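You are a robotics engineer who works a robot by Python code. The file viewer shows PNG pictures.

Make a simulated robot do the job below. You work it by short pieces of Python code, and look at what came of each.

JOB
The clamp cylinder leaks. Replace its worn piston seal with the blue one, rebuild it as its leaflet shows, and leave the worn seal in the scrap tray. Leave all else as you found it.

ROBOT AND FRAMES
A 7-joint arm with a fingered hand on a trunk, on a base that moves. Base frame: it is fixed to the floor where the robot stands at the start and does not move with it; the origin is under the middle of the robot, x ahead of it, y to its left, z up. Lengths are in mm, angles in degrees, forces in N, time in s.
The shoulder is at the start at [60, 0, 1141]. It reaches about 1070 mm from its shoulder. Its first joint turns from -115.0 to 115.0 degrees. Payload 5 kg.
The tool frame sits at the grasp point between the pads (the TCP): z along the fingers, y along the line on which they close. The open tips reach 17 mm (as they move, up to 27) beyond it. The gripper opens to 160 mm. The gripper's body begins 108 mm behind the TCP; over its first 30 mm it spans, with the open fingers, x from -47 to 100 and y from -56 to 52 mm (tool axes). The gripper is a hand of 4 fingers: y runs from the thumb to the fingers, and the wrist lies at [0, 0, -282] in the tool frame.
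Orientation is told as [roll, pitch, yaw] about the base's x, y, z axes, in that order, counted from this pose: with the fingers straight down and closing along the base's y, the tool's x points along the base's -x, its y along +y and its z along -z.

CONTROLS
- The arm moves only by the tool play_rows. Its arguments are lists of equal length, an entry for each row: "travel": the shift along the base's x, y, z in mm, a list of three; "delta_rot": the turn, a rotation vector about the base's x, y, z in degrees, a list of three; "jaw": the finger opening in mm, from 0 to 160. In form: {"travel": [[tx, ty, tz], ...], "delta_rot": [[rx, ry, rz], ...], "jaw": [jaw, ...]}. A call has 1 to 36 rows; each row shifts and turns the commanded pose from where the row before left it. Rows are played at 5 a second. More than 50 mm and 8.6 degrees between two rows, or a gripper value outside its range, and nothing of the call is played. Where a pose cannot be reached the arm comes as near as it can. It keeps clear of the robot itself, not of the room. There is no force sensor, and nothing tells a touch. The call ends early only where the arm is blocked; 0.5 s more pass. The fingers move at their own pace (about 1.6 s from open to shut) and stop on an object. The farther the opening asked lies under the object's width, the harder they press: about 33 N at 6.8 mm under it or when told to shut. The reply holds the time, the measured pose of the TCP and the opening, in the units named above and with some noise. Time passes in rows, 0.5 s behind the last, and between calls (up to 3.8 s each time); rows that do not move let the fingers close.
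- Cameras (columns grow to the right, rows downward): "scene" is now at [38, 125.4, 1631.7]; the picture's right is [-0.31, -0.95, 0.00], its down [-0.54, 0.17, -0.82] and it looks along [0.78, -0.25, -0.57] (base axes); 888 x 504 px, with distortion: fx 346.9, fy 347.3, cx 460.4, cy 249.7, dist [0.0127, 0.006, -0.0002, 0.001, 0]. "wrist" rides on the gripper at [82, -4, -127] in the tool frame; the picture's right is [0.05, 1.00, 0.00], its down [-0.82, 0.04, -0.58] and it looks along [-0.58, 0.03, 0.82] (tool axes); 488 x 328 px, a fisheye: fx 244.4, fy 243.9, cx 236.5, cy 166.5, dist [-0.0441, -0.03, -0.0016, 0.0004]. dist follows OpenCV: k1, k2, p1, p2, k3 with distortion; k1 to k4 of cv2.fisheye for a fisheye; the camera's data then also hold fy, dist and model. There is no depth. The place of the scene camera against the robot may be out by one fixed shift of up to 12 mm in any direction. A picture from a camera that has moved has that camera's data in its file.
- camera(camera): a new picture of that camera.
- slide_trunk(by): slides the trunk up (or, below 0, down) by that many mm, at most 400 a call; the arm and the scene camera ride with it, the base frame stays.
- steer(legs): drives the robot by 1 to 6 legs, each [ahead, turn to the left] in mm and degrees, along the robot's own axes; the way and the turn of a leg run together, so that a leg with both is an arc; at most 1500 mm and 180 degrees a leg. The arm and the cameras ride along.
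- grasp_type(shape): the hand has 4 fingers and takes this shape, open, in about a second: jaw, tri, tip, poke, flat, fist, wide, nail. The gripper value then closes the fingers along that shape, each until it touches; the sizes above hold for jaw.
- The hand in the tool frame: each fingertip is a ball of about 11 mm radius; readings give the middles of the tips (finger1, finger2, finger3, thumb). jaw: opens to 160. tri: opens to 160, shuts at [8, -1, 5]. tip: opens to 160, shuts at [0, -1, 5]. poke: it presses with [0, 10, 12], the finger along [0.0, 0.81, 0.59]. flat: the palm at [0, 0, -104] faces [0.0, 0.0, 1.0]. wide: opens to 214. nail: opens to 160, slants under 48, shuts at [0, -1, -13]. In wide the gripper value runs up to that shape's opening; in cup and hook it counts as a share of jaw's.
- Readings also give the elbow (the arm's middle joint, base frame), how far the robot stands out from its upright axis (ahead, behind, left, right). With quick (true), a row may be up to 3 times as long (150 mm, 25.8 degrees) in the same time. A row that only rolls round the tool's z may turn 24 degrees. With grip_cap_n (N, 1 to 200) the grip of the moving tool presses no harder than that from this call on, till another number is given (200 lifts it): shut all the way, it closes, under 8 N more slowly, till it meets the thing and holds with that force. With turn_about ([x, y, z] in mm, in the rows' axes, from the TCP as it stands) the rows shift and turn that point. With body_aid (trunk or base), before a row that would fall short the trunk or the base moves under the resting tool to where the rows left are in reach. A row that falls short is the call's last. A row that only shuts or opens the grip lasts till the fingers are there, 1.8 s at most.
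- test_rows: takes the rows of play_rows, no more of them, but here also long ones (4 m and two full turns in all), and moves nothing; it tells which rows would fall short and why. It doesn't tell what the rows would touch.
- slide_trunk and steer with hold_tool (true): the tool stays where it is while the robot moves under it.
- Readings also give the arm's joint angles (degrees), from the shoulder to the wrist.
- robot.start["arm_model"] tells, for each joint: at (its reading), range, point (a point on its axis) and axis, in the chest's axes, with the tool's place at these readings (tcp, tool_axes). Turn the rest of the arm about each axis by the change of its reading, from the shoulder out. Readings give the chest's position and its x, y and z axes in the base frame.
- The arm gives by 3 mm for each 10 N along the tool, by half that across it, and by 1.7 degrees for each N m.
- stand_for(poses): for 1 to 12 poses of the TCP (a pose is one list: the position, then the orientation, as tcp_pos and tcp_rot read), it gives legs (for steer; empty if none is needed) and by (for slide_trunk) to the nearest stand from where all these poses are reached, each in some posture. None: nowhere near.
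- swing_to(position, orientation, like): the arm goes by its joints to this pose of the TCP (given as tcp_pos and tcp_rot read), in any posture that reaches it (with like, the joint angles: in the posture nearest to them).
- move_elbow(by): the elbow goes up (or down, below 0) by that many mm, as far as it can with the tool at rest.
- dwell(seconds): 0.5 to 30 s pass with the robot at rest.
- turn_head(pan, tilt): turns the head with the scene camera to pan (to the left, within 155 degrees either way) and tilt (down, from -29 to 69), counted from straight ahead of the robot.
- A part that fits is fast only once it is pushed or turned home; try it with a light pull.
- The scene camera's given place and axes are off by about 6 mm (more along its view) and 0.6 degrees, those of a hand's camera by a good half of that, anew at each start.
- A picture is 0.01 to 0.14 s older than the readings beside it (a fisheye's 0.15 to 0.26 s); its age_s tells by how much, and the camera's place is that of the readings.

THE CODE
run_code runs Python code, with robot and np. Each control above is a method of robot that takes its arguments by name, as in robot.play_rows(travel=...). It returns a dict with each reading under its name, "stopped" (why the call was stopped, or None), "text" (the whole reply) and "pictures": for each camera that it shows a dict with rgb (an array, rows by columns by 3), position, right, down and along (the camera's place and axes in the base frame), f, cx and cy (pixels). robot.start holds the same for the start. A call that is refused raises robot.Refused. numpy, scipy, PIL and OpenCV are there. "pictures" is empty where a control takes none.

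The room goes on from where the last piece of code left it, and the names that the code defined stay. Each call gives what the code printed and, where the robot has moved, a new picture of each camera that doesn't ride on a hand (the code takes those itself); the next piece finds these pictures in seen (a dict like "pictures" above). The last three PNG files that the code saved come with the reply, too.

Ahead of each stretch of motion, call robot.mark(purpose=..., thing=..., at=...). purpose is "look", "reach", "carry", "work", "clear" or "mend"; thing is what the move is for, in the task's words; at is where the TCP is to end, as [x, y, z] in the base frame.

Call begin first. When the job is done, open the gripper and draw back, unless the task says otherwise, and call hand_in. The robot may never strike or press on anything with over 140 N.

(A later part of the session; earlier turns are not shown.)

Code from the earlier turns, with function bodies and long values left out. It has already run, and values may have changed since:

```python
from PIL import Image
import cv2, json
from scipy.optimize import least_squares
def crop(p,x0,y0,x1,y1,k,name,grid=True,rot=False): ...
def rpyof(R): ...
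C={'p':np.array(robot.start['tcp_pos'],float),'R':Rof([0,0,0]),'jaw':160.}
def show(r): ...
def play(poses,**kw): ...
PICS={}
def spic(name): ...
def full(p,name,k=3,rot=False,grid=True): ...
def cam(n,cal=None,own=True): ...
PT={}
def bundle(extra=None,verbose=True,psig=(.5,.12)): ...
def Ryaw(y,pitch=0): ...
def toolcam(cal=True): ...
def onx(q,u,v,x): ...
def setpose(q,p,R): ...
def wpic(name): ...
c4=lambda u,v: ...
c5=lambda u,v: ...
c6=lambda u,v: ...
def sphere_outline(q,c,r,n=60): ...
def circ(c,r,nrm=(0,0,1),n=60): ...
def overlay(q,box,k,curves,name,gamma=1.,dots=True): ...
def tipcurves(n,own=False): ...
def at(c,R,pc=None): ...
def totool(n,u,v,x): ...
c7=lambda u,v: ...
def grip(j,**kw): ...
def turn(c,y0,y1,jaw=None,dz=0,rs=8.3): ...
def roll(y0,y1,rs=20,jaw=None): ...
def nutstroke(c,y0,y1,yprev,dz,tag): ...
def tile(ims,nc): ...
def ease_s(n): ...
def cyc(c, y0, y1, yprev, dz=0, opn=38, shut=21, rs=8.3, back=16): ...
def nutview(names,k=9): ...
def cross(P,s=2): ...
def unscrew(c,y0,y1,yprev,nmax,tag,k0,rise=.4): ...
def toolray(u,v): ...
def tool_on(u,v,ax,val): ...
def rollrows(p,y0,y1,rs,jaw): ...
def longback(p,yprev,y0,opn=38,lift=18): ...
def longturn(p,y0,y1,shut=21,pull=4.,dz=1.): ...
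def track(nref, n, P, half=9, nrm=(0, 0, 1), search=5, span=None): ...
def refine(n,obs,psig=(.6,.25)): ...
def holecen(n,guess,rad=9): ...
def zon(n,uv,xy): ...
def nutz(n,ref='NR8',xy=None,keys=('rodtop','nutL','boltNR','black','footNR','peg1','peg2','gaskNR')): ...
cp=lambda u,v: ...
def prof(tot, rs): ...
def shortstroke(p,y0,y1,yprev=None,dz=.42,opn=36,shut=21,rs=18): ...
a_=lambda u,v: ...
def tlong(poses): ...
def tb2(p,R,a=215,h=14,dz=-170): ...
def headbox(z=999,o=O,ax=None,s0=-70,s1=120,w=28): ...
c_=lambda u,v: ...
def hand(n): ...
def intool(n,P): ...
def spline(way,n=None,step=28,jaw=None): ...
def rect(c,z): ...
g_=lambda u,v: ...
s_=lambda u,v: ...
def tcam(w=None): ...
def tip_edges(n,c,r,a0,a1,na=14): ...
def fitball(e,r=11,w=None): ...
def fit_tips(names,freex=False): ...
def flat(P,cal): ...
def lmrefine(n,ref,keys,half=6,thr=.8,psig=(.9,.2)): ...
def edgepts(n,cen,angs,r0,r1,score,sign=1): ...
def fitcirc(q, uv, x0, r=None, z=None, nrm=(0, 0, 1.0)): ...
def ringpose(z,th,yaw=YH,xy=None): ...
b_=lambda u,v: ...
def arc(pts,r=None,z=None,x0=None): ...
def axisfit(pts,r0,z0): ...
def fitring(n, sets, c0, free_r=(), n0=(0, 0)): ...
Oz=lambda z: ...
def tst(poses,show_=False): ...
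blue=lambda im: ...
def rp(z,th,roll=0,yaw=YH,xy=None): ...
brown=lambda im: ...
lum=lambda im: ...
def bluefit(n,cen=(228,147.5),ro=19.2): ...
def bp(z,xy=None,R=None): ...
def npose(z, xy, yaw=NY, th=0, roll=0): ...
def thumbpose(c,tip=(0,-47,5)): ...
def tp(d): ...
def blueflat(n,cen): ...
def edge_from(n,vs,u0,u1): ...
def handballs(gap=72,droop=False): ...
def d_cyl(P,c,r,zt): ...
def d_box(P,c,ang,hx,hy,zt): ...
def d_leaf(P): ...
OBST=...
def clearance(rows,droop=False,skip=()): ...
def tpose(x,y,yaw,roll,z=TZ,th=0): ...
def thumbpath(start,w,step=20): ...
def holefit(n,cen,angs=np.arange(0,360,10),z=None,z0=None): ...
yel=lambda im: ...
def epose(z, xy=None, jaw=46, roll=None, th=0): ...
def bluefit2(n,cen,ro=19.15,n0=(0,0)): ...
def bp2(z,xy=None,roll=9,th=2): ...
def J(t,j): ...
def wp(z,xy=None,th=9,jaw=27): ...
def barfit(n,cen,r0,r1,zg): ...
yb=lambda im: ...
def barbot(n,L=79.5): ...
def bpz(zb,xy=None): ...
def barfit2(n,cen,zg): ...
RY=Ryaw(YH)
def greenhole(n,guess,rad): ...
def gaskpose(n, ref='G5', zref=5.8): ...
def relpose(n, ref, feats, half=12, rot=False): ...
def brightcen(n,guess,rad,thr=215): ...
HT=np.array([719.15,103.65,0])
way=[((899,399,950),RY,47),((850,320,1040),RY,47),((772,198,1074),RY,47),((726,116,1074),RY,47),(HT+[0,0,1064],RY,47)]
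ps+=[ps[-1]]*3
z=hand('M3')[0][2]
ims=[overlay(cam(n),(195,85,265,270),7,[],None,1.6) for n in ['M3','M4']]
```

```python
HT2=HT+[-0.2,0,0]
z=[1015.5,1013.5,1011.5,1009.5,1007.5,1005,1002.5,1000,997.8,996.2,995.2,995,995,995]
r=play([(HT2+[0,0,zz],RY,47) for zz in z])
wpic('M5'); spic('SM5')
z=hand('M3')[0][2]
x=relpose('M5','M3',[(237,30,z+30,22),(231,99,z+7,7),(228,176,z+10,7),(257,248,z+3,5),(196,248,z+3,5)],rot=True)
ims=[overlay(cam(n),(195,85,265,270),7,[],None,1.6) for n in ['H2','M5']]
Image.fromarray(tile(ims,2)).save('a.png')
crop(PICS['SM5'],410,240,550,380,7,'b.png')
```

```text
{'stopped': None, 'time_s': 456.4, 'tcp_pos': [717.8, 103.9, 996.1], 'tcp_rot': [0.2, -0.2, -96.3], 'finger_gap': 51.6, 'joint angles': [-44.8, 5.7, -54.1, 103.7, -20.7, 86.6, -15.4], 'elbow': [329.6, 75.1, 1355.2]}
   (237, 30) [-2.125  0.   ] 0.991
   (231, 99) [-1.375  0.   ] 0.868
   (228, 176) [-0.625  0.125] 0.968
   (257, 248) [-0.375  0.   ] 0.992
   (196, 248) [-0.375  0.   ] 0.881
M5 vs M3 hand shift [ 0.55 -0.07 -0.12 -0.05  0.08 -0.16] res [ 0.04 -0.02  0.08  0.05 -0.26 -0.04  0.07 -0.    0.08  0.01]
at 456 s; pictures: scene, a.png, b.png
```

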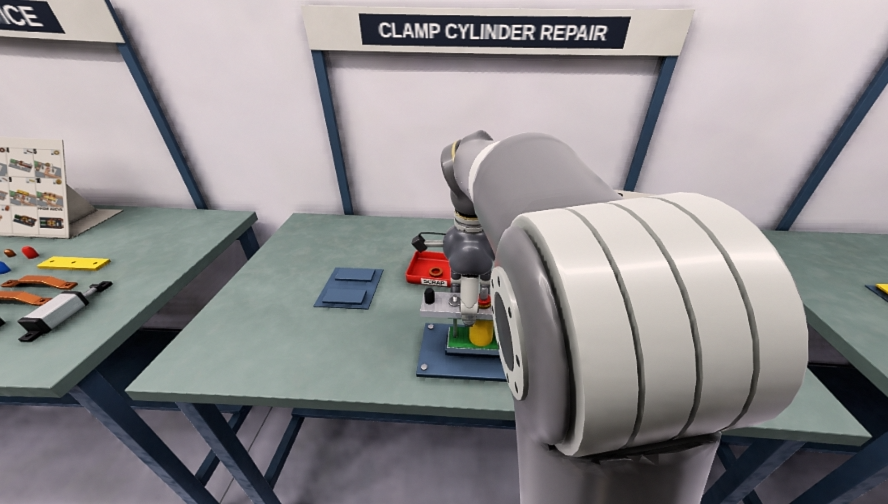

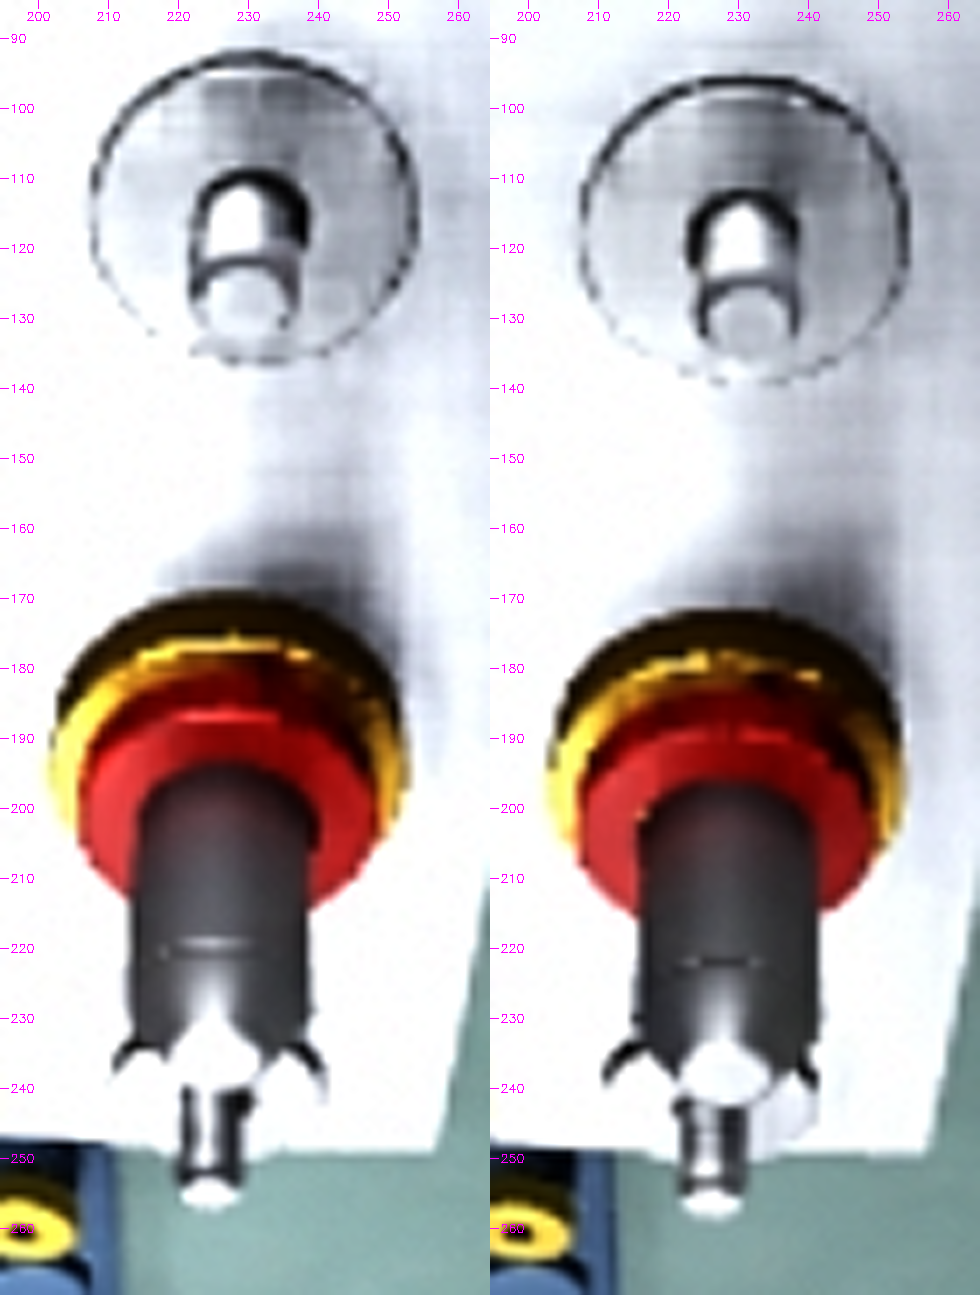

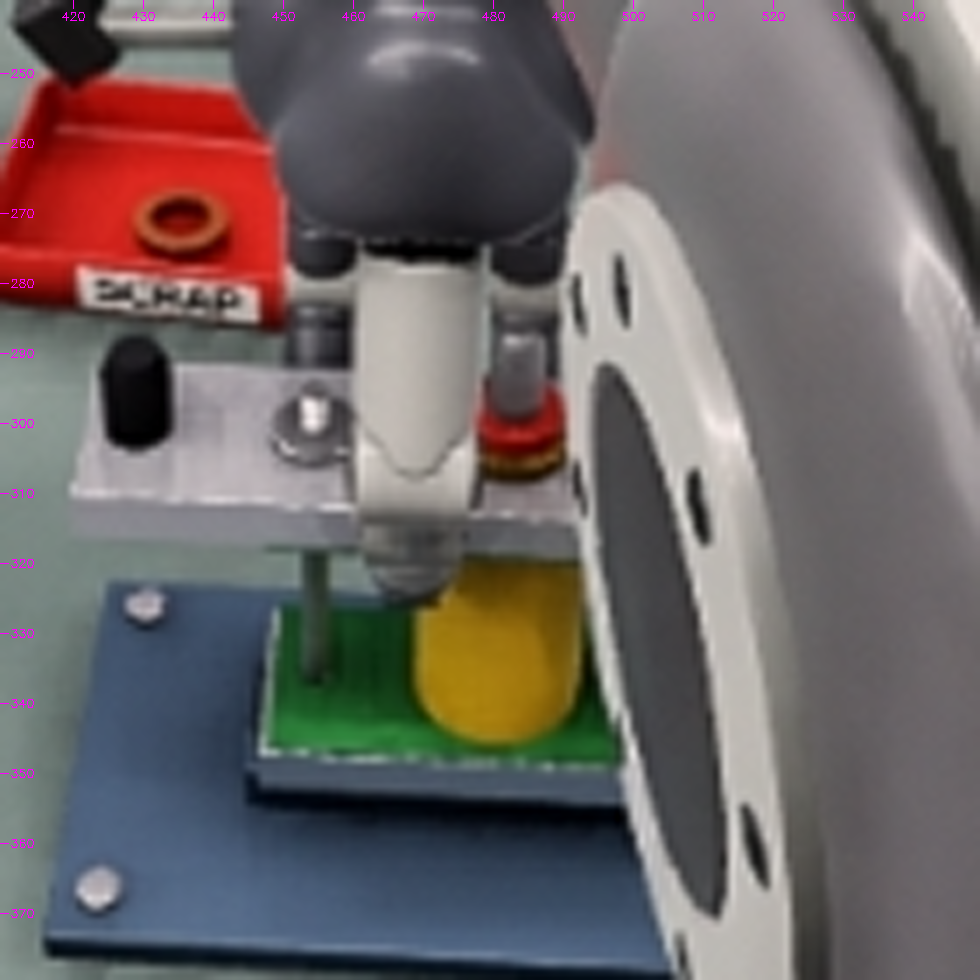

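```python
p0=HT2+[0,0,995]
robot.mark(purpose='work',thing='cylinder head',at=[float(v) for v in p0+[0,0,-2]])
r=play([(p0+[0,0,-1],RY,47),(p0+[0,0,-2],RY,47),(p0+[0,0,-2],RY,47)])
robot.mark(purpose='clear',thing='cylinder head',at=[718.9,103.6,1062.])
r=play([(p0+[0,0,-.5],RY,58),(p0,RY,72),(p0,RY,72),(p0,RY,72)])
wpic('M6'); spic('SM6')
z=hand('H1')[0][2]
x=relpose('M6','H1',[(240,27,1026,22),(234,97,1002,7),(230,174,1005,7),(260,249,998.3,5),(198,247,998.3,5)],rot=True)
x=relpose('M6','H1',[(234,128,1016,8),(227,254,1016,5),(188,188,866,5),(199,259,881,9)],rot=False)
ims=[overlay(cam(n),(170,0,300,270),5,[],None,1.6) for n in ['H1','M6']]
Image.fromarray(tile(ims,2)).save('a.png')
import inspect
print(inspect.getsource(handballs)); print(OBST.keys())
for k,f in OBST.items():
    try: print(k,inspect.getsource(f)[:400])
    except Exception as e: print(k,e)
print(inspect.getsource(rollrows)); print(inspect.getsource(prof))
```

```text
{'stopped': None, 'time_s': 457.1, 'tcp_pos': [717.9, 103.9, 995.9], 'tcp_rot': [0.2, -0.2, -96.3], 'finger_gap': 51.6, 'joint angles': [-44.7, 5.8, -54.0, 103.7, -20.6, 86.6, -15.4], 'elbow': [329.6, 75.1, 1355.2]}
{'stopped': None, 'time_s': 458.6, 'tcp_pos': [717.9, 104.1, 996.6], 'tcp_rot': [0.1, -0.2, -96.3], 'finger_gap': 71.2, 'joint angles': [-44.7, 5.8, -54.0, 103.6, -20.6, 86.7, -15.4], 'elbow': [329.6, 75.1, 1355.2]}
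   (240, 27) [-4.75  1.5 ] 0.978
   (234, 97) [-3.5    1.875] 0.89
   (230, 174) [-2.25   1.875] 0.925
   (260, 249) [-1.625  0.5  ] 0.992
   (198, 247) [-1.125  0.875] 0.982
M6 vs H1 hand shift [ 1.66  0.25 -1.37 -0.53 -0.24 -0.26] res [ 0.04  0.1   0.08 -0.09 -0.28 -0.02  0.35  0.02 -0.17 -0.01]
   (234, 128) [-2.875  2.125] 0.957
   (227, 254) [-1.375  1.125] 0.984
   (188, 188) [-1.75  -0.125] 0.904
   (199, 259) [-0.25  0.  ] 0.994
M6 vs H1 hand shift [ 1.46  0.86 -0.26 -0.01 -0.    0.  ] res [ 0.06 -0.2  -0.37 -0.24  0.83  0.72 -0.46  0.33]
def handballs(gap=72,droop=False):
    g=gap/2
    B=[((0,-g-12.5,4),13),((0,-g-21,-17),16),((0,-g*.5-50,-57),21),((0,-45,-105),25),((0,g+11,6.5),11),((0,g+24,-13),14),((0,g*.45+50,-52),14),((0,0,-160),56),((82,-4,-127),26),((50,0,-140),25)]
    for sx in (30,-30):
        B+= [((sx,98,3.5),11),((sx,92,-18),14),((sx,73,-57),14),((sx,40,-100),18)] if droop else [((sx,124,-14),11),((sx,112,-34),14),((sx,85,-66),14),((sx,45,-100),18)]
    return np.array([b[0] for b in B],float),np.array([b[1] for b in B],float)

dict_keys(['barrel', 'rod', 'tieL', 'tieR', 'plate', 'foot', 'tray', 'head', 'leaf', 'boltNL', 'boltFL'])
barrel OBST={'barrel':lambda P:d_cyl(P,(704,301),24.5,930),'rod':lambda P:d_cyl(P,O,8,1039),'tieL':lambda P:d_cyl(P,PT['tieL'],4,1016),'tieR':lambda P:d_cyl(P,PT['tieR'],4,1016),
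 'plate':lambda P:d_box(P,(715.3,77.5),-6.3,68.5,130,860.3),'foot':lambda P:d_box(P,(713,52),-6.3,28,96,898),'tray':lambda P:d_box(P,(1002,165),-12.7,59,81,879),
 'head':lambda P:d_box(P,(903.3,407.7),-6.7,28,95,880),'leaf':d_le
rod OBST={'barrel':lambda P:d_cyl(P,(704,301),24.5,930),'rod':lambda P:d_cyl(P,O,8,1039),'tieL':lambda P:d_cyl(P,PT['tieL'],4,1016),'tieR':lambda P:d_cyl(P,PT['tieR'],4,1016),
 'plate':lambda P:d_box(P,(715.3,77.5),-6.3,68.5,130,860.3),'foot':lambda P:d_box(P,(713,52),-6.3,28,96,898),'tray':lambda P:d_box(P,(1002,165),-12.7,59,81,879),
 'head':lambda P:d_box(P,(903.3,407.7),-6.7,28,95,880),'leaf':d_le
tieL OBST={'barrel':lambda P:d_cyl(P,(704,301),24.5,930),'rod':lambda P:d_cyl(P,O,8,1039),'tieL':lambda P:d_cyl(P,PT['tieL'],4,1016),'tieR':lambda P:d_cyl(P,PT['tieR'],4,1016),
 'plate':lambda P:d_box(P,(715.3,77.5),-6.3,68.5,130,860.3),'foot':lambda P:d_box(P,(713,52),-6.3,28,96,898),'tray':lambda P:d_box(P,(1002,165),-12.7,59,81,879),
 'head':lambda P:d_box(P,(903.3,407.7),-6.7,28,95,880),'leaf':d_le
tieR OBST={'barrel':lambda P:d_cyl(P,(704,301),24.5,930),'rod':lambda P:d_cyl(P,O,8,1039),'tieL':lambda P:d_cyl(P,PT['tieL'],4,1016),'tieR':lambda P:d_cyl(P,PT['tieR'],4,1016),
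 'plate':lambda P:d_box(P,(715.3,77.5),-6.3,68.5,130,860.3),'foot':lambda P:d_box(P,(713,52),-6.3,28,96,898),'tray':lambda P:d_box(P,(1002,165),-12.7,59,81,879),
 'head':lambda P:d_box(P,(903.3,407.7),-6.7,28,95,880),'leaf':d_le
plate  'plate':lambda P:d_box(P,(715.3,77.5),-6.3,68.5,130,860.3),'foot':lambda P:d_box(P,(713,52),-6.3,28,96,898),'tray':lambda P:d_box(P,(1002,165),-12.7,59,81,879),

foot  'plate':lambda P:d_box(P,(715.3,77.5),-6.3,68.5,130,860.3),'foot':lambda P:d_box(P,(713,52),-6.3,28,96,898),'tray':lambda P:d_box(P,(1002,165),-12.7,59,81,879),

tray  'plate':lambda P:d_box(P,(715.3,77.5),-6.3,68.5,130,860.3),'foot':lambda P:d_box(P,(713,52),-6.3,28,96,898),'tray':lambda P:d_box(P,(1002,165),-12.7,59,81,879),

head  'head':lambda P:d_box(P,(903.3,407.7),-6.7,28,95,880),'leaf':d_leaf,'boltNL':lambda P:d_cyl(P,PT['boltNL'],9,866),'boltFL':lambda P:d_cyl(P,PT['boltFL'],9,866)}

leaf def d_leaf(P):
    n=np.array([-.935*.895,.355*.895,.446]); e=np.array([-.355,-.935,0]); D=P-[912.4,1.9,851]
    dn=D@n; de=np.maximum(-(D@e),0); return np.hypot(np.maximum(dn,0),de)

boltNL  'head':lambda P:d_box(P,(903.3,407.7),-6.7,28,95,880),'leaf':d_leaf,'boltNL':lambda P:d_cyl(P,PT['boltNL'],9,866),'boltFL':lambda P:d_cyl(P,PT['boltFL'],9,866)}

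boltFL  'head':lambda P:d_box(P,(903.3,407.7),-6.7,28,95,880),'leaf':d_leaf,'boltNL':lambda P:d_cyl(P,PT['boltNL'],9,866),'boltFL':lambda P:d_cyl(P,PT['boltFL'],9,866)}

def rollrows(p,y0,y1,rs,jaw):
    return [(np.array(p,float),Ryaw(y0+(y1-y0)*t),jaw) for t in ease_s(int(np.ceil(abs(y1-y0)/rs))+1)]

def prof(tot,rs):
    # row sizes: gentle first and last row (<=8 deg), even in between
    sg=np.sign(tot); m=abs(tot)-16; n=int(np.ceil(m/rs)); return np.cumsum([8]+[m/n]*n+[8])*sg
at 459 s; pictures: scene, a.png
```

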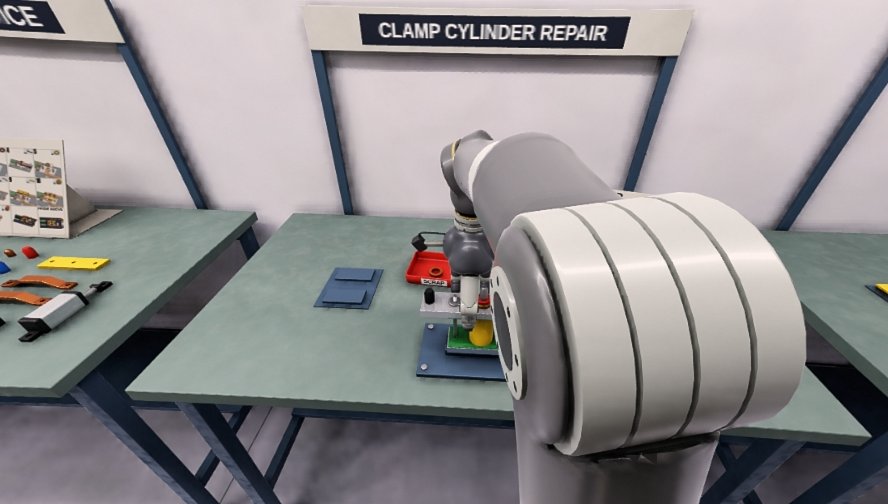

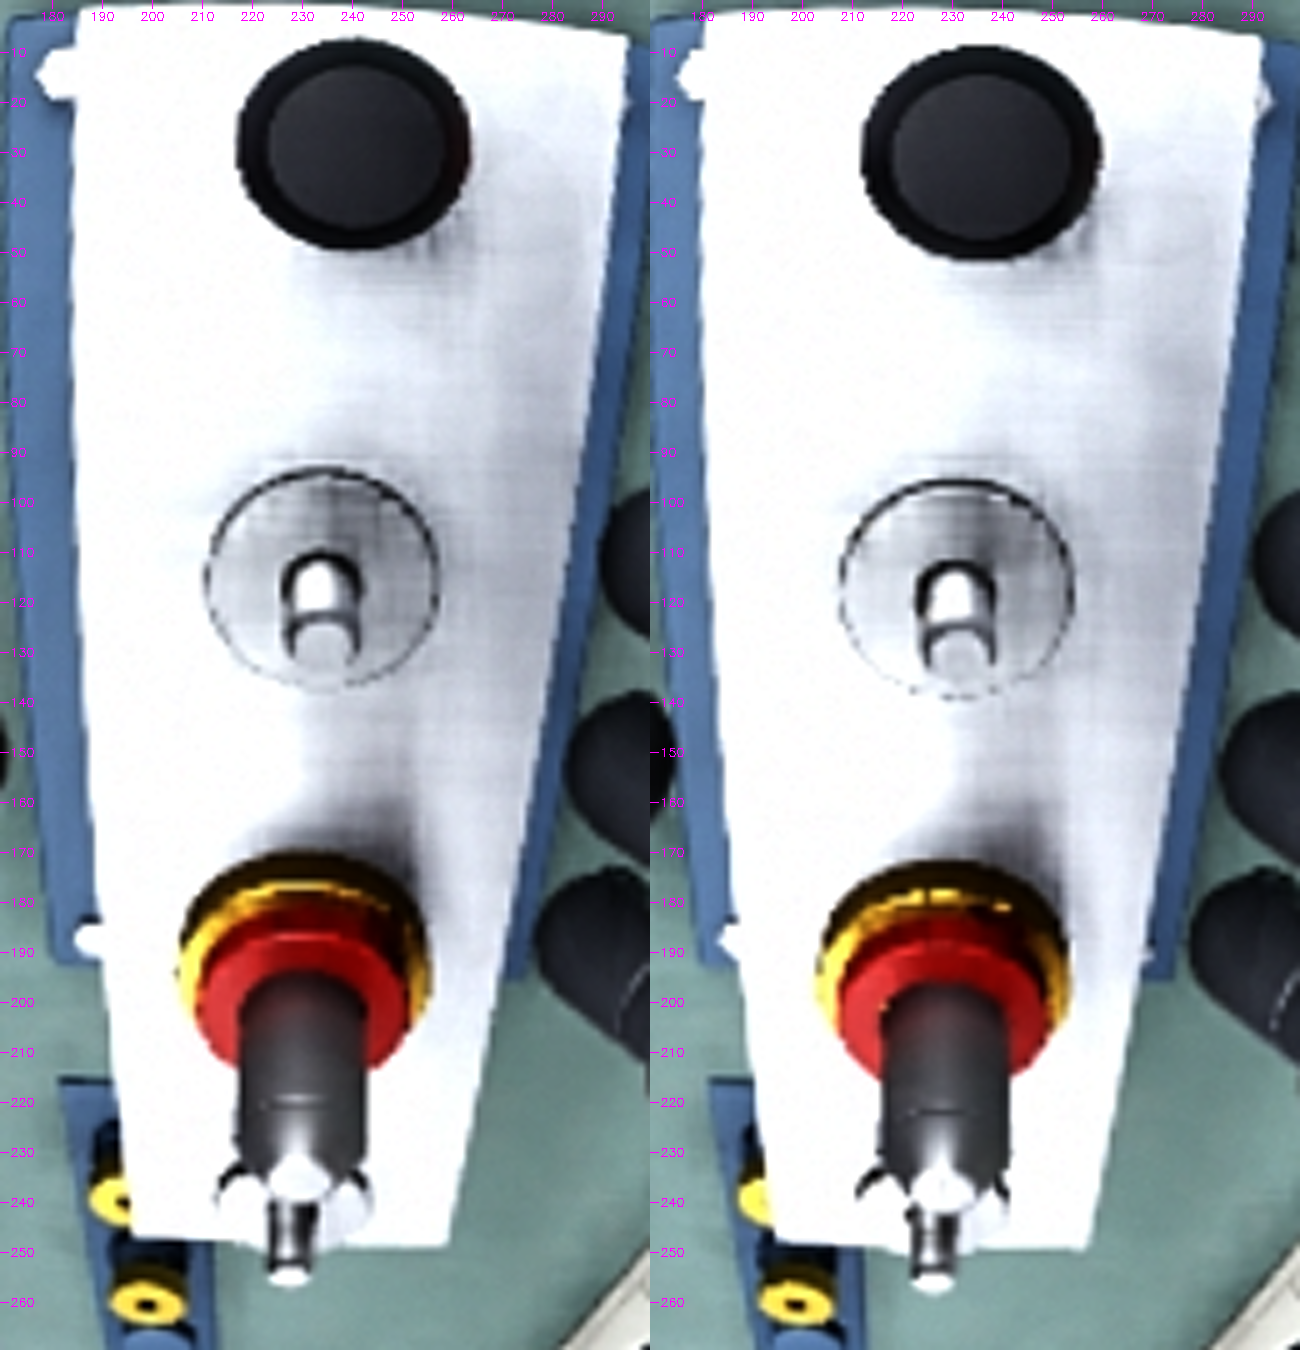

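```python
names=['N2a','N2b','N3b','N3c','NR4','NR5','NR6','NR7','NR8','NR9','NR10','NR11a','NR11','NR12a','NR12','NR13','NRl','NRp','NRd0','NRd','NL0','NL1','NL2','NL3','NL4','NL5','NL6','NL7','NL8','NL9','NL10','NL11','NL12','NLl','NLd0','NLd']
ims=[]
for n in names:
    q=PICS[n]; c=q.get('cmd')
    print(n,hand(n)[0].round(1),rpyof(hand(n)[1]).round(1),None if c is None else (c[0].round(1),rpyof(c[1]).round(1)[2],c[2]))
    im=overlay(cam(n),(195,115,265,195),3,[],None,1.); cv2.putText(im,n,(40,230),0,.8,(255,0,0),2); ims.append(im)
Image.fromarray(tile(ims,9)).save('a.png')
ims=[]
for n in ['NRp','NRd0','NRd','NL0','NL1','NLd']:
    im=cv2.resize(PICS[n]['rgb'],None,fx=1.3,fy=1.3,interpolation=cv2.INTER_CUBIC); im=np.ascontiguousarray(im)
    cv2.putText(im,n,(10,25),0,.7,(255,0,0),2); ims.append(im)
Image.fromarray(tile(ims,3)).save('b.png')
```

```text
N2a [ 708.2   23.1 1020.9] [-0.2  0.  27.9] (array([ 708.9,   23. , 1019.2]), np.float64(27.9), 39)
N2b [ 709.3   22.2 1021.1] [ 3.000e-01 -1.000e-01  1.422e+02] (array([ 708.8,   21.8, 1022.2]), np.float64(141.9), 21.0)
N3b [ 709.3   21.7 1021. ] [ 2.000e-01 -1.000e-01  1.462e+02] (array([ 708.8,   21.8, 1021.3]), np.float64(145.9), 21)
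N3c [ 709.5   21.8 1021.9] [  0.3  -0.2 146.1] (array([ 708.8,   21.8, 1025.3]), np.float64(145.9), 21.0)
NR4 [ 708.4   20.8 1022.2] [  0.3  -0.2 146.1] (array([ 708.8,   21.8, 1025. ]), np.float64(145.9), 21)
NR5 [ 708.9   21.9 1024.2] [ 2.000e-01 -1.000e-01  1.464e+02] (array([ 708.8,   21.8, 1025.5]), np.float64(145.9), 21)
NR6 [ 709.1   21.7 1022.3] [  0.2  -0.2 146.5] (array([ 708.8,   21.8, 1025. ]), np.float64(145.9), 21)
NR7 [ 708.6   22.  1022.2] [ 1.000e-01 -2.000e-01  1.465e+02] (array([ 708.8,   21.8, 1025.4]), np.float64(145.9), 21)
NR8 [ 708.9   22.  1025.7] [  0.1  -0.2 -45.8] (array([ 709.1,   22.3, 1027.1]), np.float64(-46.1), 21)
NR9 [ 709.4   23.6 1035.3] [  0.3  -0.3 -45.7] (array([ 709.1,   22.3, 1031.1]), np.float64(-46.1), 21)
NR10 [ 709.8   22.4 1022.4] [ -0.1  -0.2 -95.7] (array([ 709.1,   22.3, 1021. ]), np.float64(-96.1), 38)
NR11a [ 708.7   22.3 1017.5] [  0.   -0.2 -95.7] (array([ 709.1,   22.3, 1017.8]), np.float64(-96.1), 21)
NR11 [ 708.7   21.9 1022. ] [ -0.1  -0.3 -48. ] (array([ 709.1,   22.3, 1023.8]), np.float64(-48.1), 21)
NR12a [ 709.9   22.2 1021.6] [-0.1  0.  39.3] (array([ 709.1,   22.3, 1021. ]), np.float64(38.9), 38)
NR12 [ 708.9   21.8 1023.5] [  0.    0.3 -45.6] (array([ 709.1,   22.3, 1026. ]), np.float64(-46.1), 21)
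NR13 [ 708.    21.7 1027.9] [  0.1   0.  -45.5] (array([ 709. ,   22.3, 1027.2]), np.float64(-46.1), 21)
NRl [ 705.    10.9 1057.2] [  0.2   0.  -45.6] (array([ 705.,   12., 1056.]), np.float64(-46.1), 21.0)
NRp [ 636.9 -202.7  896.7] [  0.1   0.  -95.4] (array([ 636.2, -202. ,  897. ]), np.float64(-96.0), 21)
NRd0 [ 635.3 -202.   879.7] [  0.3   0.1 -95.4] (array([ 635.2, -201. ,  874.3]), np.float64(-96.0), 21)
NRd [ 634.4 -201.7  880.6] [  0.2   0.1 -95.3] (array([ 635.3, -201.5,  879.6]), np.float64(-96.0), 38)
NL0 [ 720.1  131.6 1046.9] [ 2.000e-01  1.000e-01 -1.569e+02] (array([ 721. ,  131.6, 1046. ]), np.float64(-157.1), 37)
NL1 [ 721.3  132.6 1017.7] [  0.1  -0.1 -34.8] (array([ 721.5,  131.5, 1017.4]), np.float64(-35.1), 21)
NL2 [ 722.4  130.7 1018. ] [  0.4  -0.  -34.5] (array([ 721.5,  131.5, 1017.8]), np.float64(-35.1), 21)
NL3 [ 721.8  131.2 1017.9] [  0.2  -0.2 -35.3] (array([ 721.5,  131.5, 1018.3]), np.float64(-36.1), 21)
NL4 [ 722.1  131.6 1018.2] [  0.3  -0.  -35.5] (array([ 721.5,  131.5, 1018.7]), np.float64(-36.1), 21)
NL5 [ 722.4  131.1 1018.9] [  0.4  -0.3 -35.3] (array([ 721.5,  131.5, 1019.1]), np.float64(-36.1), 21)
NL6 [ 724.6  131.9 1019.2] [  0.3  -0.  -35.5] (array([ 721.5,  131.5, 1019.5]), np.float64(-36.1), 21)
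NL7 [ 722.4  131.  1021.2] [  0.    0.2 -35.4] (array([ 721.5,  131.5, 1019.9]), np.float64(-36.1), 21)
NL8 [ 722.8  130.9 1021.6] [  0.2  -0.1 -35.2] (array([ 721.5,  131.5, 1020.4]), np.float64(-36.1), 21)
NL9 [ 722.5  130.1 1021. ] [  0.4   0.2 -35.5] (array([ 721.5,  131.5, 1020.8]), np.float64(-36.1), 21)
NL10 [ 722.4  131.4 1020. ] [  0.3   0.  -35.3] (array([ 721.5,  131.5, 1021.2]), np.float64(-36.1), 21)
NL11 [ 722.9  132.6 1021.8] [  0.2   0.  -35.3] (array([ 721.5,  131.5, 1021.6]), np.float64(-36.1), 21)
NL12 [ 721.8  130.7 1026.5] [  0.3  -0.4 -35.5] (array([ 721.5,  131.5, 1025.9]), np.float64(-36.1), 21)
NLl [ 700.    69.7 1084.5] [  0.1  -0.1 -57.4] (array([ 700.,   70., 1085.]), np.float64(-58.0), 21.0)
NLd0 [ 641.4 -138.9  879. ] [  0.1   0.  -95.4] (array([ 642.3, -136.5,  879. ]), np.float64(-96.0), 21.0)
NLd [ 642.  -137.6  879.5] [  0.1  -0.  -95.4] (array([ 642.3, -136.5,  879. ]), np.float64(-96.0), 38)
at 459 s; pictures: a.png, b.png
```

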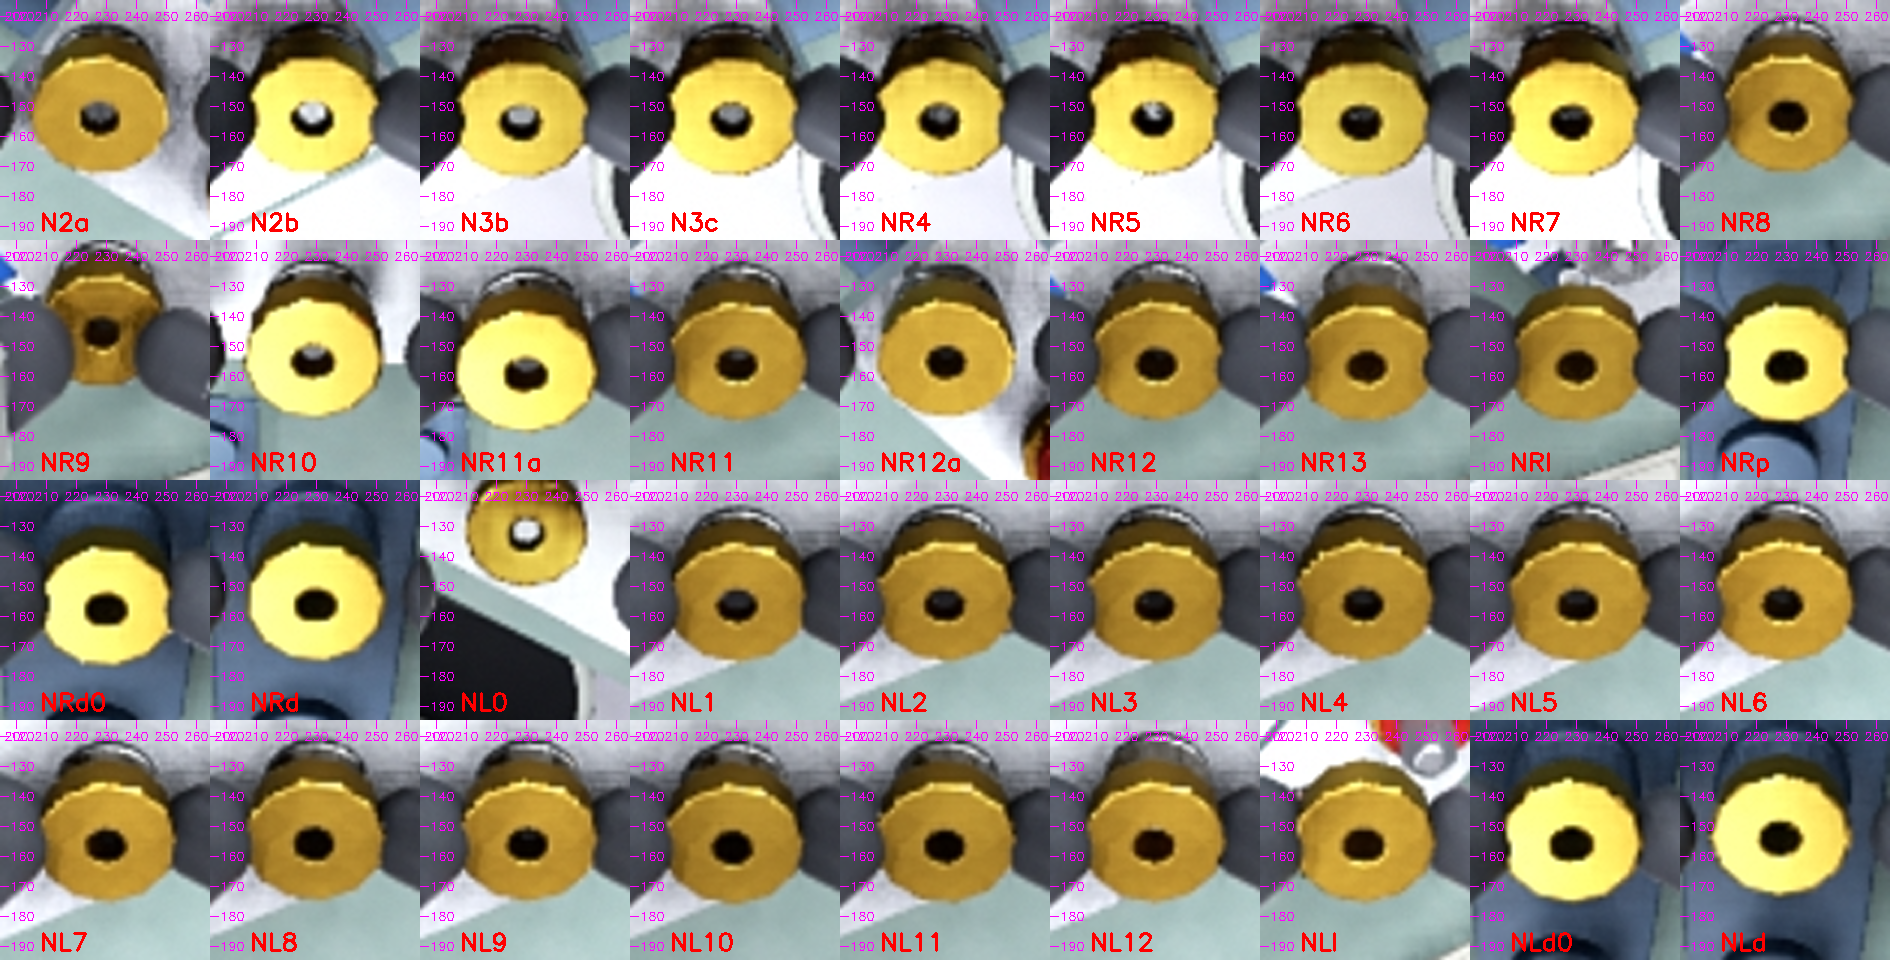

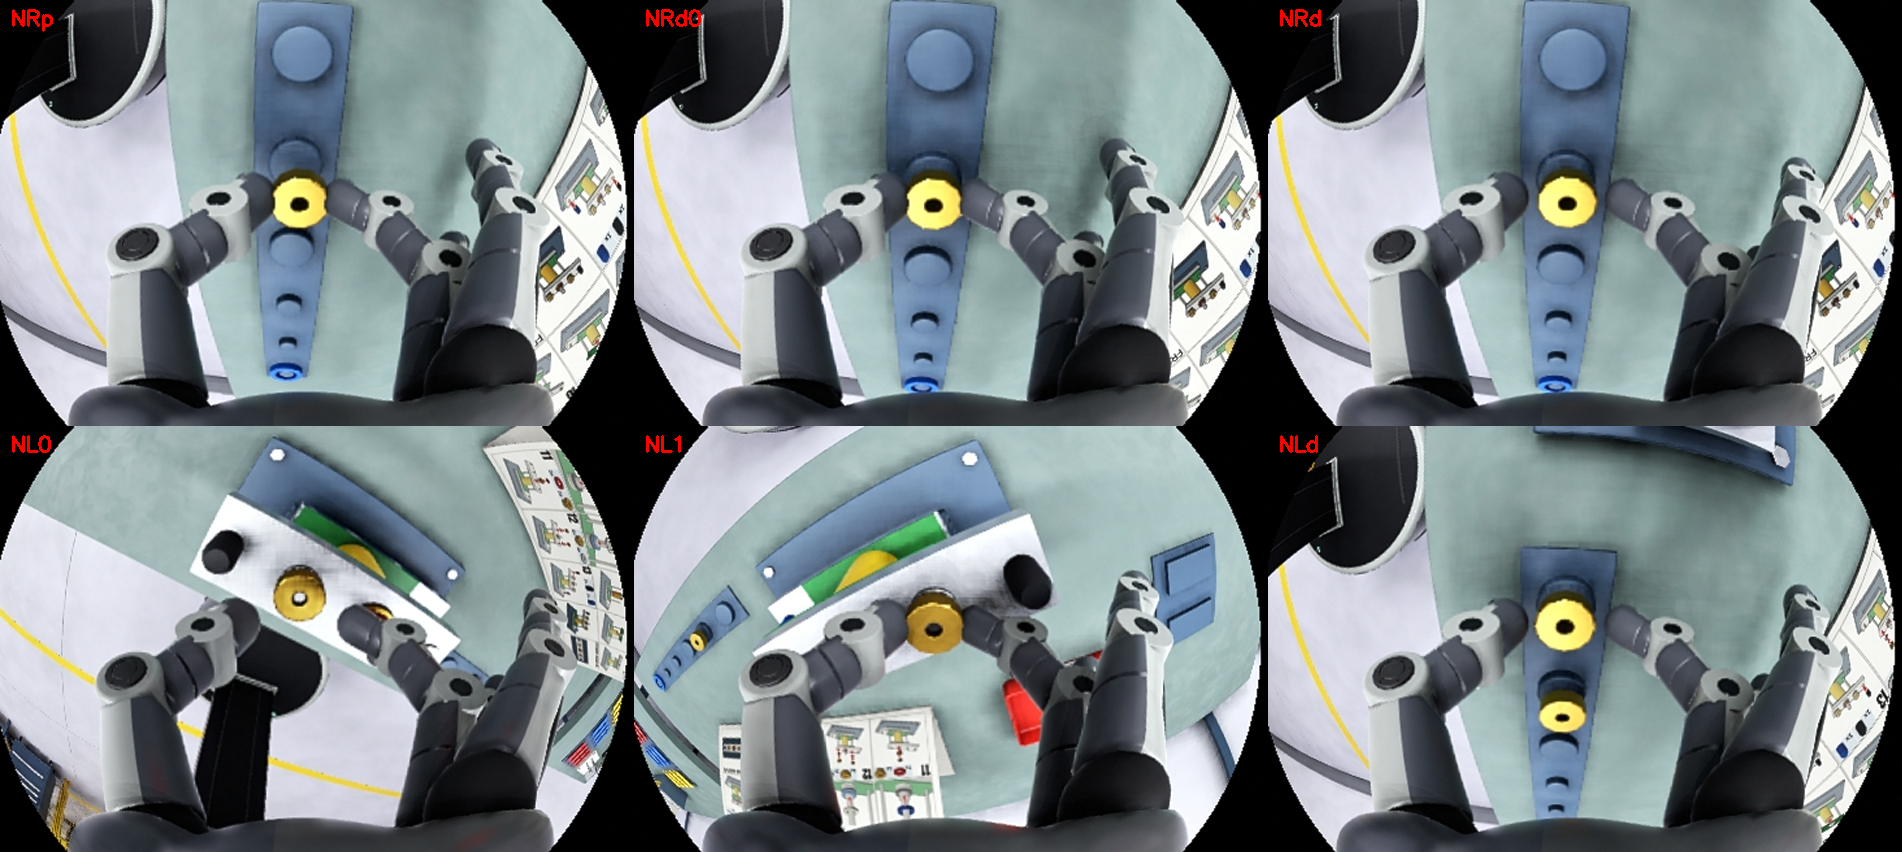

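```python
ps=spline([((718.9,103.6,1040),RY,72),((716,92,1068),RY,72)],step=22)
print([q[0].round(0).tolist() for q in ps])
r=play(ps)
robot.mark(purpose='reach',thing='right brass nut',at=[635.0,-201.5,879.5])
r=robot.grasp_type(shape='tip'); show(r); C['jaw']=160
RN=Ryaw(-96.0)
way=[((700,20,1072),RN,38),((660,-120,1020),RN,38),((638,-192,945),RN,38),((635.8,-202.0,903),RN,38)]
ps=spline(way,step=32); ps=[(p,R,38) for p,R,j in ps]; ps+=[ps[-1]]*3
print([q[0].round(0).tolist() for q in ps]); print(tst(ps))
r=play(ps)
wpic('P0'); spic('SP0')
full(PICS['P0'],'a.png',3)
print(r['fingertips'])
```

```text
[[719.0, 104.0, 1000.0], [719.0, 104.0, 1010.0], [719.0, 104.0, 1026.0], [719.0, 103.0, 1043.0], [718.0, 99.0, 1056.0], [717.0, 94.0, 1064.0], [716.0, 92.0, 1068.0]]
{'stopped': None, 'time_s': 460.4, 'tcp_pos': [715.5, 92.9, 1067.8], 'tcp_rot': [0.2, -0.2, -96.3], 'finger_gap': 71.3, 'joint angles': [-44.0, 2.8, -53.4, 95.1, -28.7, 100.0, -20.0], 'elbow': [322.1, 56.8, 1357.1]}
{'stopped': None, 'time_s': 461.3, 'tcp_pos': [715.6, 93.0, 1067.6], 'tcp_rot': [0.1, -0.2, -96.3], 'finger_gap': 158.0, 'joint angles': [-44.0, 2.9, -53.4, 95.1, -28.7, 100.0, -20.0], 'elbow': [320.1, 60.4, 1354.4]}
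[[714.0, 84.0, 1069.0], [711.0, 67.0, 1071.0], [705.0, 41.0, 1072.0], [698.0, 12.0, 1072.0], [690.0, -18.0, 1067.0], [682.0, -47.0, 1057.0], [673.0, -76.0, 1045.0], [665.0, -103.0, 1030.0], [658.0, -128.0, 1015.0], [650.0, -153.0, 996.0], [643.0, -175.0, 973.0], [638.0, -191.0, 948.0], [637.0, -198.0, 926.0], [636.0, -201.0, 910.0], [636.0, -202.0, 903.0], [636.0, -202.0, 903.0], [636.0, -202.0, 903.0], [636.0, -202.0, 903.0]]
every row is in reach
{'stopped': None, 'time_s': 465.0, 'tcp_pos': [634.0, -201.3, 902.5], 'tcp_rot': [0.2, -0.2, -95.6], 'finger_gap': 37.6, 'joint angles': [-17.0, 15.4, -72.7, 115.2, -3.1, 71.6, -63.4], 'elbow': [386.8, 67.6, 1341.2]}
[[29.2, 124.2, -14.4], [0.1, 28.9, 6.7], [-30.1, 125.3, -14.9], [-0.2, -30.6, 3.6]]
at 465 s; pictures: scene, a.png
```

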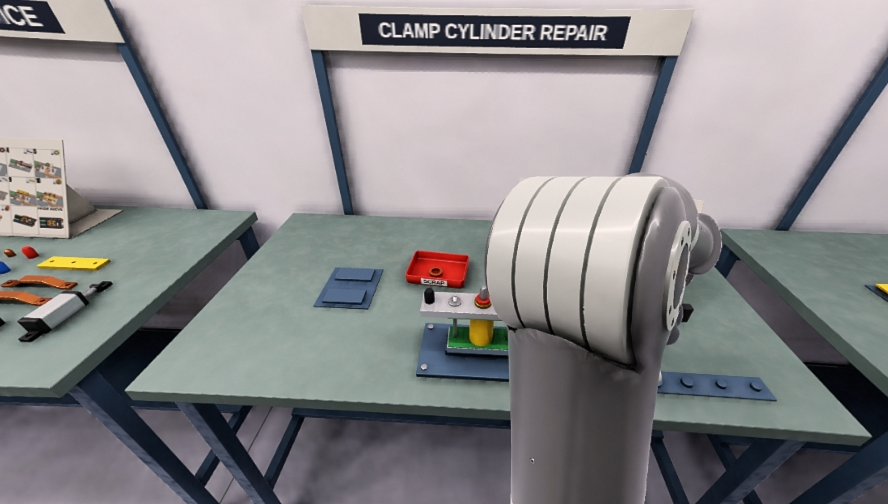

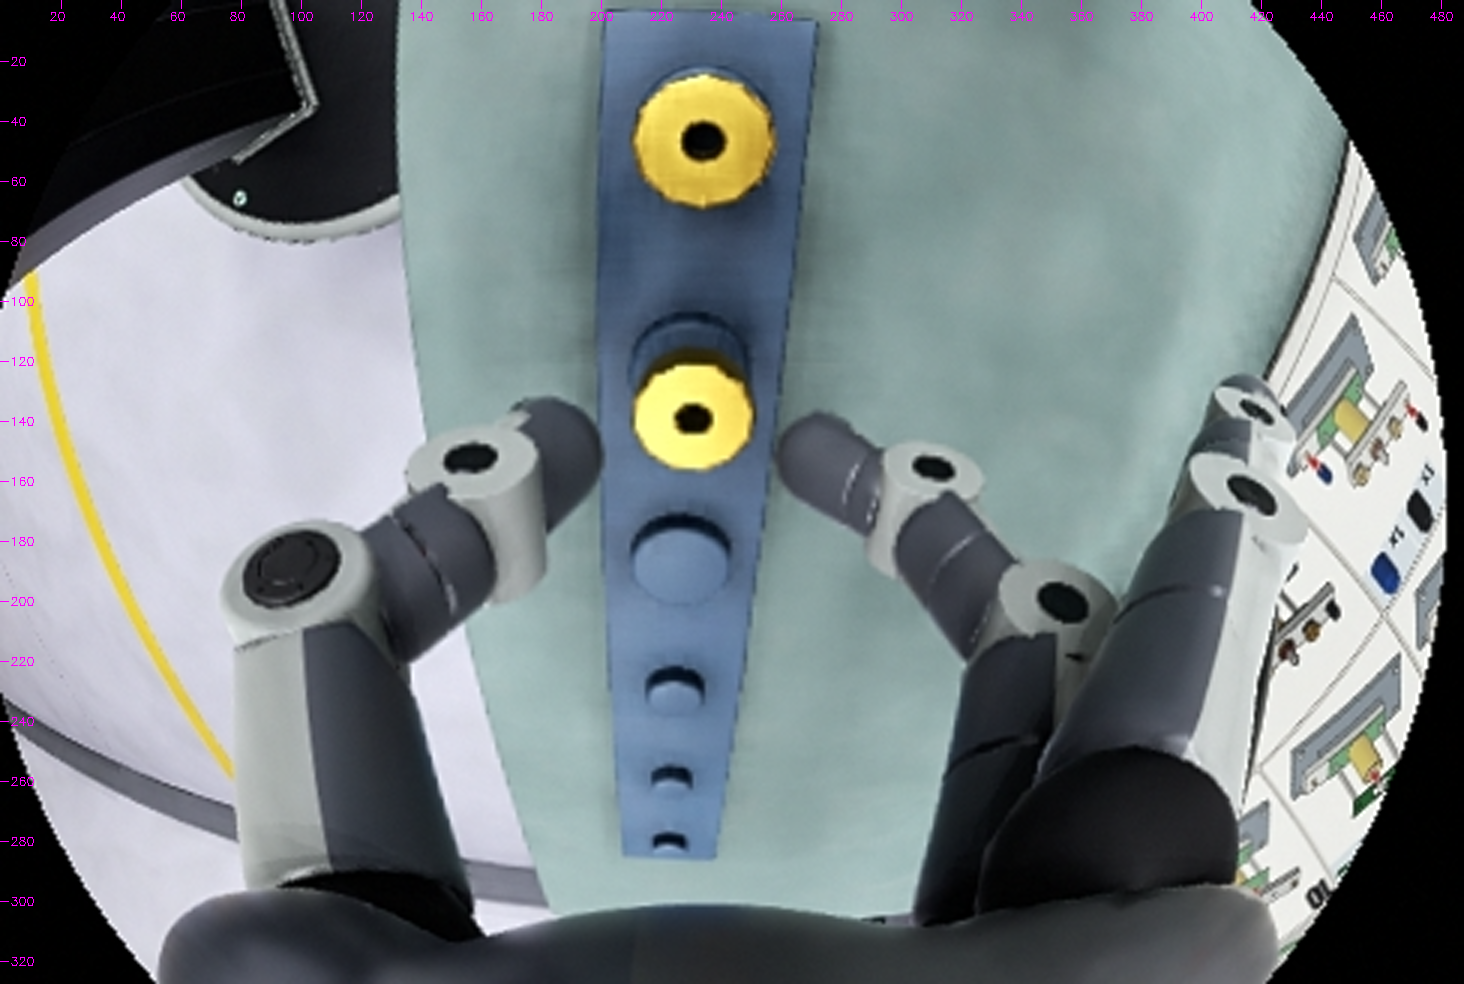

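```python
def nutfit(n,guess,r0,r1,angs=None,rr=None,z=None):
    c=holecen(n,guess,8)
    angs=np.arange(0,360,6) if angs is None else angs
    uv=edgepts(n,c,angs,r0,r1,lambda im:(im[:,:,0]+im[:,:,1])/2-im[:,:,2]*.8,-1)
    D=np.array([toolray(*u)[1] for u in uv]); o=toolray(*uv[0])[0]
    def res(v):
        zz=v[2] if z is None else z; r_=rr if z is None else v[2]
        P=o+D*((zz-o[2])/D[:,2])[:,None]; return np.hypot(P[:,0]-v[0],P[:,1]-v[1])-r_
    s=least_squares(res,[0,0,10. ],loss='soft_l1',f_scale=.15); return c.round(2),s.x.round(2),np.std(s.fun).round(2)
a=holecen('P0',(234,46.7),11); b=holecen('P0',(230.7,139.3),9)
for z in (19,20,21,22,23,24): 
    A=tool_on(*a,2,z);B=tool_on(*b,2,z); print(z,A.round(2),B.round(2),np.linalg.norm(A-B).round(2))
print(nutfit('P0',(234,46.7),16,28,z=21.5), nutfit('P0',(230.7,139.3),13,24,z=21.5))
for n,g in [('NRd',(229,156.5)),('NLd',(227,154)),('NLd0',(227,156.5)),('NL1',(230,156.5)),('NL6',(228.5,156.5)),('NL12',(228.5,156.5)),('NRl',(230,157))]:
    print(n,nutfit(n,g,15,26,angs=np.r_[40:140:5,220:320:5],rr=14.7))
for z in (-2,-1,0): print(tool_on(229.5,156.5,2,z).round(2))
a=holecen('NLd',(227,154),9); b=holecen('NLd',(226.5,224),8)
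for z in (-3,-2,-1,0,1): 
    A=tool_on(*a,2,z);B=tool_on(*b,2,z); print(z,A.round(2),B.round(2),np.linalg.norm(A-B).round(2))
```

```text
19 [65.53  0.3  19.  ] [ 1.33  1.03 19.  ] 64.21
20 [65.41  0.31 20.  ] [ 0.77  1.04 20.  ] 64.64
21 [65.28  0.32 21.  ] [ 0.21  1.05 21.  ] 65.07
22 [65.16  0.32 22.  ] [-0.34  1.07 22.  ] 65.51
23 [65.04  0.33 23.  ] [-0.9   1.08 23.  ] 65.94
24 [64.91  0.34 24.  ] [-1.46  1.09 24.  ] 66.38
(array([233.98,  46.68]), array([65.38,  0.39, 14.07]), np.float64(0.29)) (array([230.73, 139.25]), array([-0.03,  0.94, 14.  ]), np.float64(0.22))
NRd (array([229.74, 156.31]), array([-2.18,  0.66,  2.91]), np.float64(0.22))
NLd (array([228.  , 154.03]), array([ 0.01, -0.56,  2.18]), np.float64(0.29))
NLd0 (array([228.33, 156.01]), array([ 0.96, -0.42, -1.64]), np.float64(0.22))
NL1 (array([230.24, 156.51]), array([-0.95,  1.22,  1.12]), np.float64(0.34))
NL6 (array([228.69, 156.01]), array([-0.43,  0.17,  0.75]), np.float64(0.29))
NL12 (array([229.05, 156.43]), array([-0.14,  0.32, -0.04]), np.float64(0.22))
NRl (array([230.01, 156.74]), array([-3.  ,  1.05,  3.69]), np.float64(0.2))
[ 0.75  0.49 -2.  ]
[ 0.1  0.5 -1. ]
[-0.56  0.51  0.  ]
-3 [ 3.14 -0.5  -3.  ] [-61.64  -0.22  -3.  ] 64.78
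-2 [ 2.5 -0.5 -2. ] [-62.79  -0.22  -2.  ] 65.29
-1 [ 1.86 -0.5  -1.  ] [-63.95  -0.22  -1.  ] 65.81
0 [ 1.22 -0.5   0.  ] [-65.1   -0.21   0.  ] 66.32
1 [ 0.58 -0.5   1.  ] [-66.26  -0.21   1.  ] 66.84
at 465 s; pictures: none, as the robot has not moved
```

```python
pg=np.array([636.5,-202.2,880.0])
ps=spline([(pg,RN,38)],step=9); ps+=[ps[-1]]+[(pg,RN,21)]*4
r=play(ps)
wpic('P1'); print(holecen('P1',(229.5,156.5),9).round(2), r['fingertips'])
def d_cylz(P,c,r,top): return d_cyl(P,c,r,top)
OBST2={'rod':lambda P:d_cyl(P,(716,76.8),8,1039),'bush':lambda P:d_cyl(P,(716,76.8),16.5,1014),'cap':lambda P:d_cyl(P,(727.4,182),10,1026),
 'head':lambda P:d_box(P,(718.6,101.8),-6.3,28,95,998.5),'nutL':lambda P:d_cyl(P,PT['tieL'],14,1018.5),'nutR':lambda P:d_cyl(P,PT['tieR'],14,1018.5),
 'tieL':OBST['tieL'],'tieR':OBST['tieR'],'leaf':OBST['leaf']}
OBST=OBST2
for nm,c,skip in [('R',PT['tieR'],('nutR','tieR')),('L',PT['tieL'],('nutL','tieL'))]:
    for y in (-25,-30,-35,-40,-45,-147,-152,-157,-162,-167):
        p=np.array([c[0],c[1],1017.3]); o1=clearance([(p,Ryaw(y),37)],False,skip); o2=clearance([(p,Ryaw(y),30)],True,skip)
        print(nm,y,{k:(o1[k][0],o2[k][0]) for k in o1 if min(o1[k][0],o2[k][0])<14})
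im=overlay(cam('P1'),(180,100,280,200),8,[],'a.png',1.)
```

```text
{'stopped': None, 'time_s': 468.3, 'tcp_pos': [635.9, -202.3, 880.3], 'tcp_rot': [0.2, -0.2, -95.6], 'finger_gap': 25.2, 'joint angles': [-13.7, 17.7, -70.0, 116.7, 0.8, 68.5, -64.8], 'elbow': [406.6, 71.2, 1337.5]}
[230.13 155.35] [[30.7, 100.5, 2.8], [-0.2, 21.2, 4.8], [-30.5, 100.0, 1.3], [0.6, -23.1, 3.1]]
R -25 {'rod': (-2.2, -0.3), 'bush': (0.8, 3.1), 'head': (1.3, 1.3), 'nutL': (3.5, -15.7), 'tieL': (11.8, -7.0)}
R -30 {'rod': (1.2, 2.6), 'bush': (2.5, 4.2), 'head': (1.3, 1.3), 'nutL': (7.8, -10.4), 'tieL': (17.2, -0.4)}
R -35 {'rod': (4.8, 5.7), 'bush': (4.5, 5.8), 'head': (1.3, 1.3), 'nutL': (14.6, -1.9), 'tieL': (24.6, 8.1)}
R -40 {'rod': (8.5, 9.0), 'bush': (6.7, 7.8), 'head': (1.3, 1.3), 'nutL': (22.8, 6.9)}
R -45 {'rod': (12.2, 12.4), 'bush': (9.1, 10.2), 'head': (1.3, 1.3)}
R -147 {'rod': (10.6, 11.1), 'bush': (6.8, 8.0), 'head': (1.8, 1.8)}
R -152 {'rod': (7.2, 8.0), 'bush': (4.3, 5.9), 'head': (1.8, 1.8)}
R -157 {'rod': (3.8, 5.1), 'bush': (1.9, 3.9), 'head': (1.8, 1.8)}
R -162 {'rod': (0.6, 2.3), 'bush': (-0.3, 2.1), 'head': (1.8, 1.8)}
R -167 {'rod': (-2.4, -0.3), 'bush': (-2.2, 0.5), 'head': (1.8, 1.8)}
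L -25 {'rod': (-2.0, 0.2), 'bush': (-1.7, 1.0), 'cap': (-5.7, -4.5), 'head': (1.3, 1.3)}
L -30 {'rod': (0.9, 2.7), 'bush': (0.2, 2.6), 'cap': (-2.5, -1.6), 'head': (1.3, 1.3)}
L -35 {'rod': (4.1, 5.4), 'bush': (2.3, 4.4), 'cap': (1.0, 1.5), 'head': (1.3, 1.3)}
L -40 {'rod': (7.5, 8.4), 'bush': (4.7, 6.3), 'cap': (4.5, 4.7), 'head': (1.3, 1.3)}
L -45 {'rod': (10.9, 11.4), 'bush': (7.2, 8.5), 'cap': (8.2, 8.0), 'head': (1.3, 1.3)}
L -147 {'rod': (12.7, 12.9), 'bush': (9.7, 10.6), 'cap': (7.6, 7.8), 'head': (1.3, 1.3)}
L -152 {'rod': (9.0, 9.6), 'bush': (7.4, 8.2), 'cap': (4.4, 4.9), 'head': (1.3, 1.3), 'nutR': (23.2, 7.3)}
L -157 {'rod': (5.4, 6.3), 'bush': (5.2, 6.1), 'cap': (1.4, 2.1), 'head': (1.3, 1.3), 'nutR': (14.9, -1.5), 'tieR': (25.0, 8.5)}
L -162 {'rod': (1.8, 3.2), 'bush': (3.2, 4.5), 'cap': (-1.5, -0.4), 'head': (1.3, 1.3), 'nutR': (8.0, -10.0), 'tieR': (17.5, -0.0)}
L -167 {'rod': (-1.6, 0.3), 'bush': (1.4, 3.3), 'cap': (-4.0, -2.6), 'head': (1.3, 1.3), 'nutR': (3.7, -15.7), 'tieR': (12.0, -6.8)}
at 468 s; pictures: scene, a.png
```

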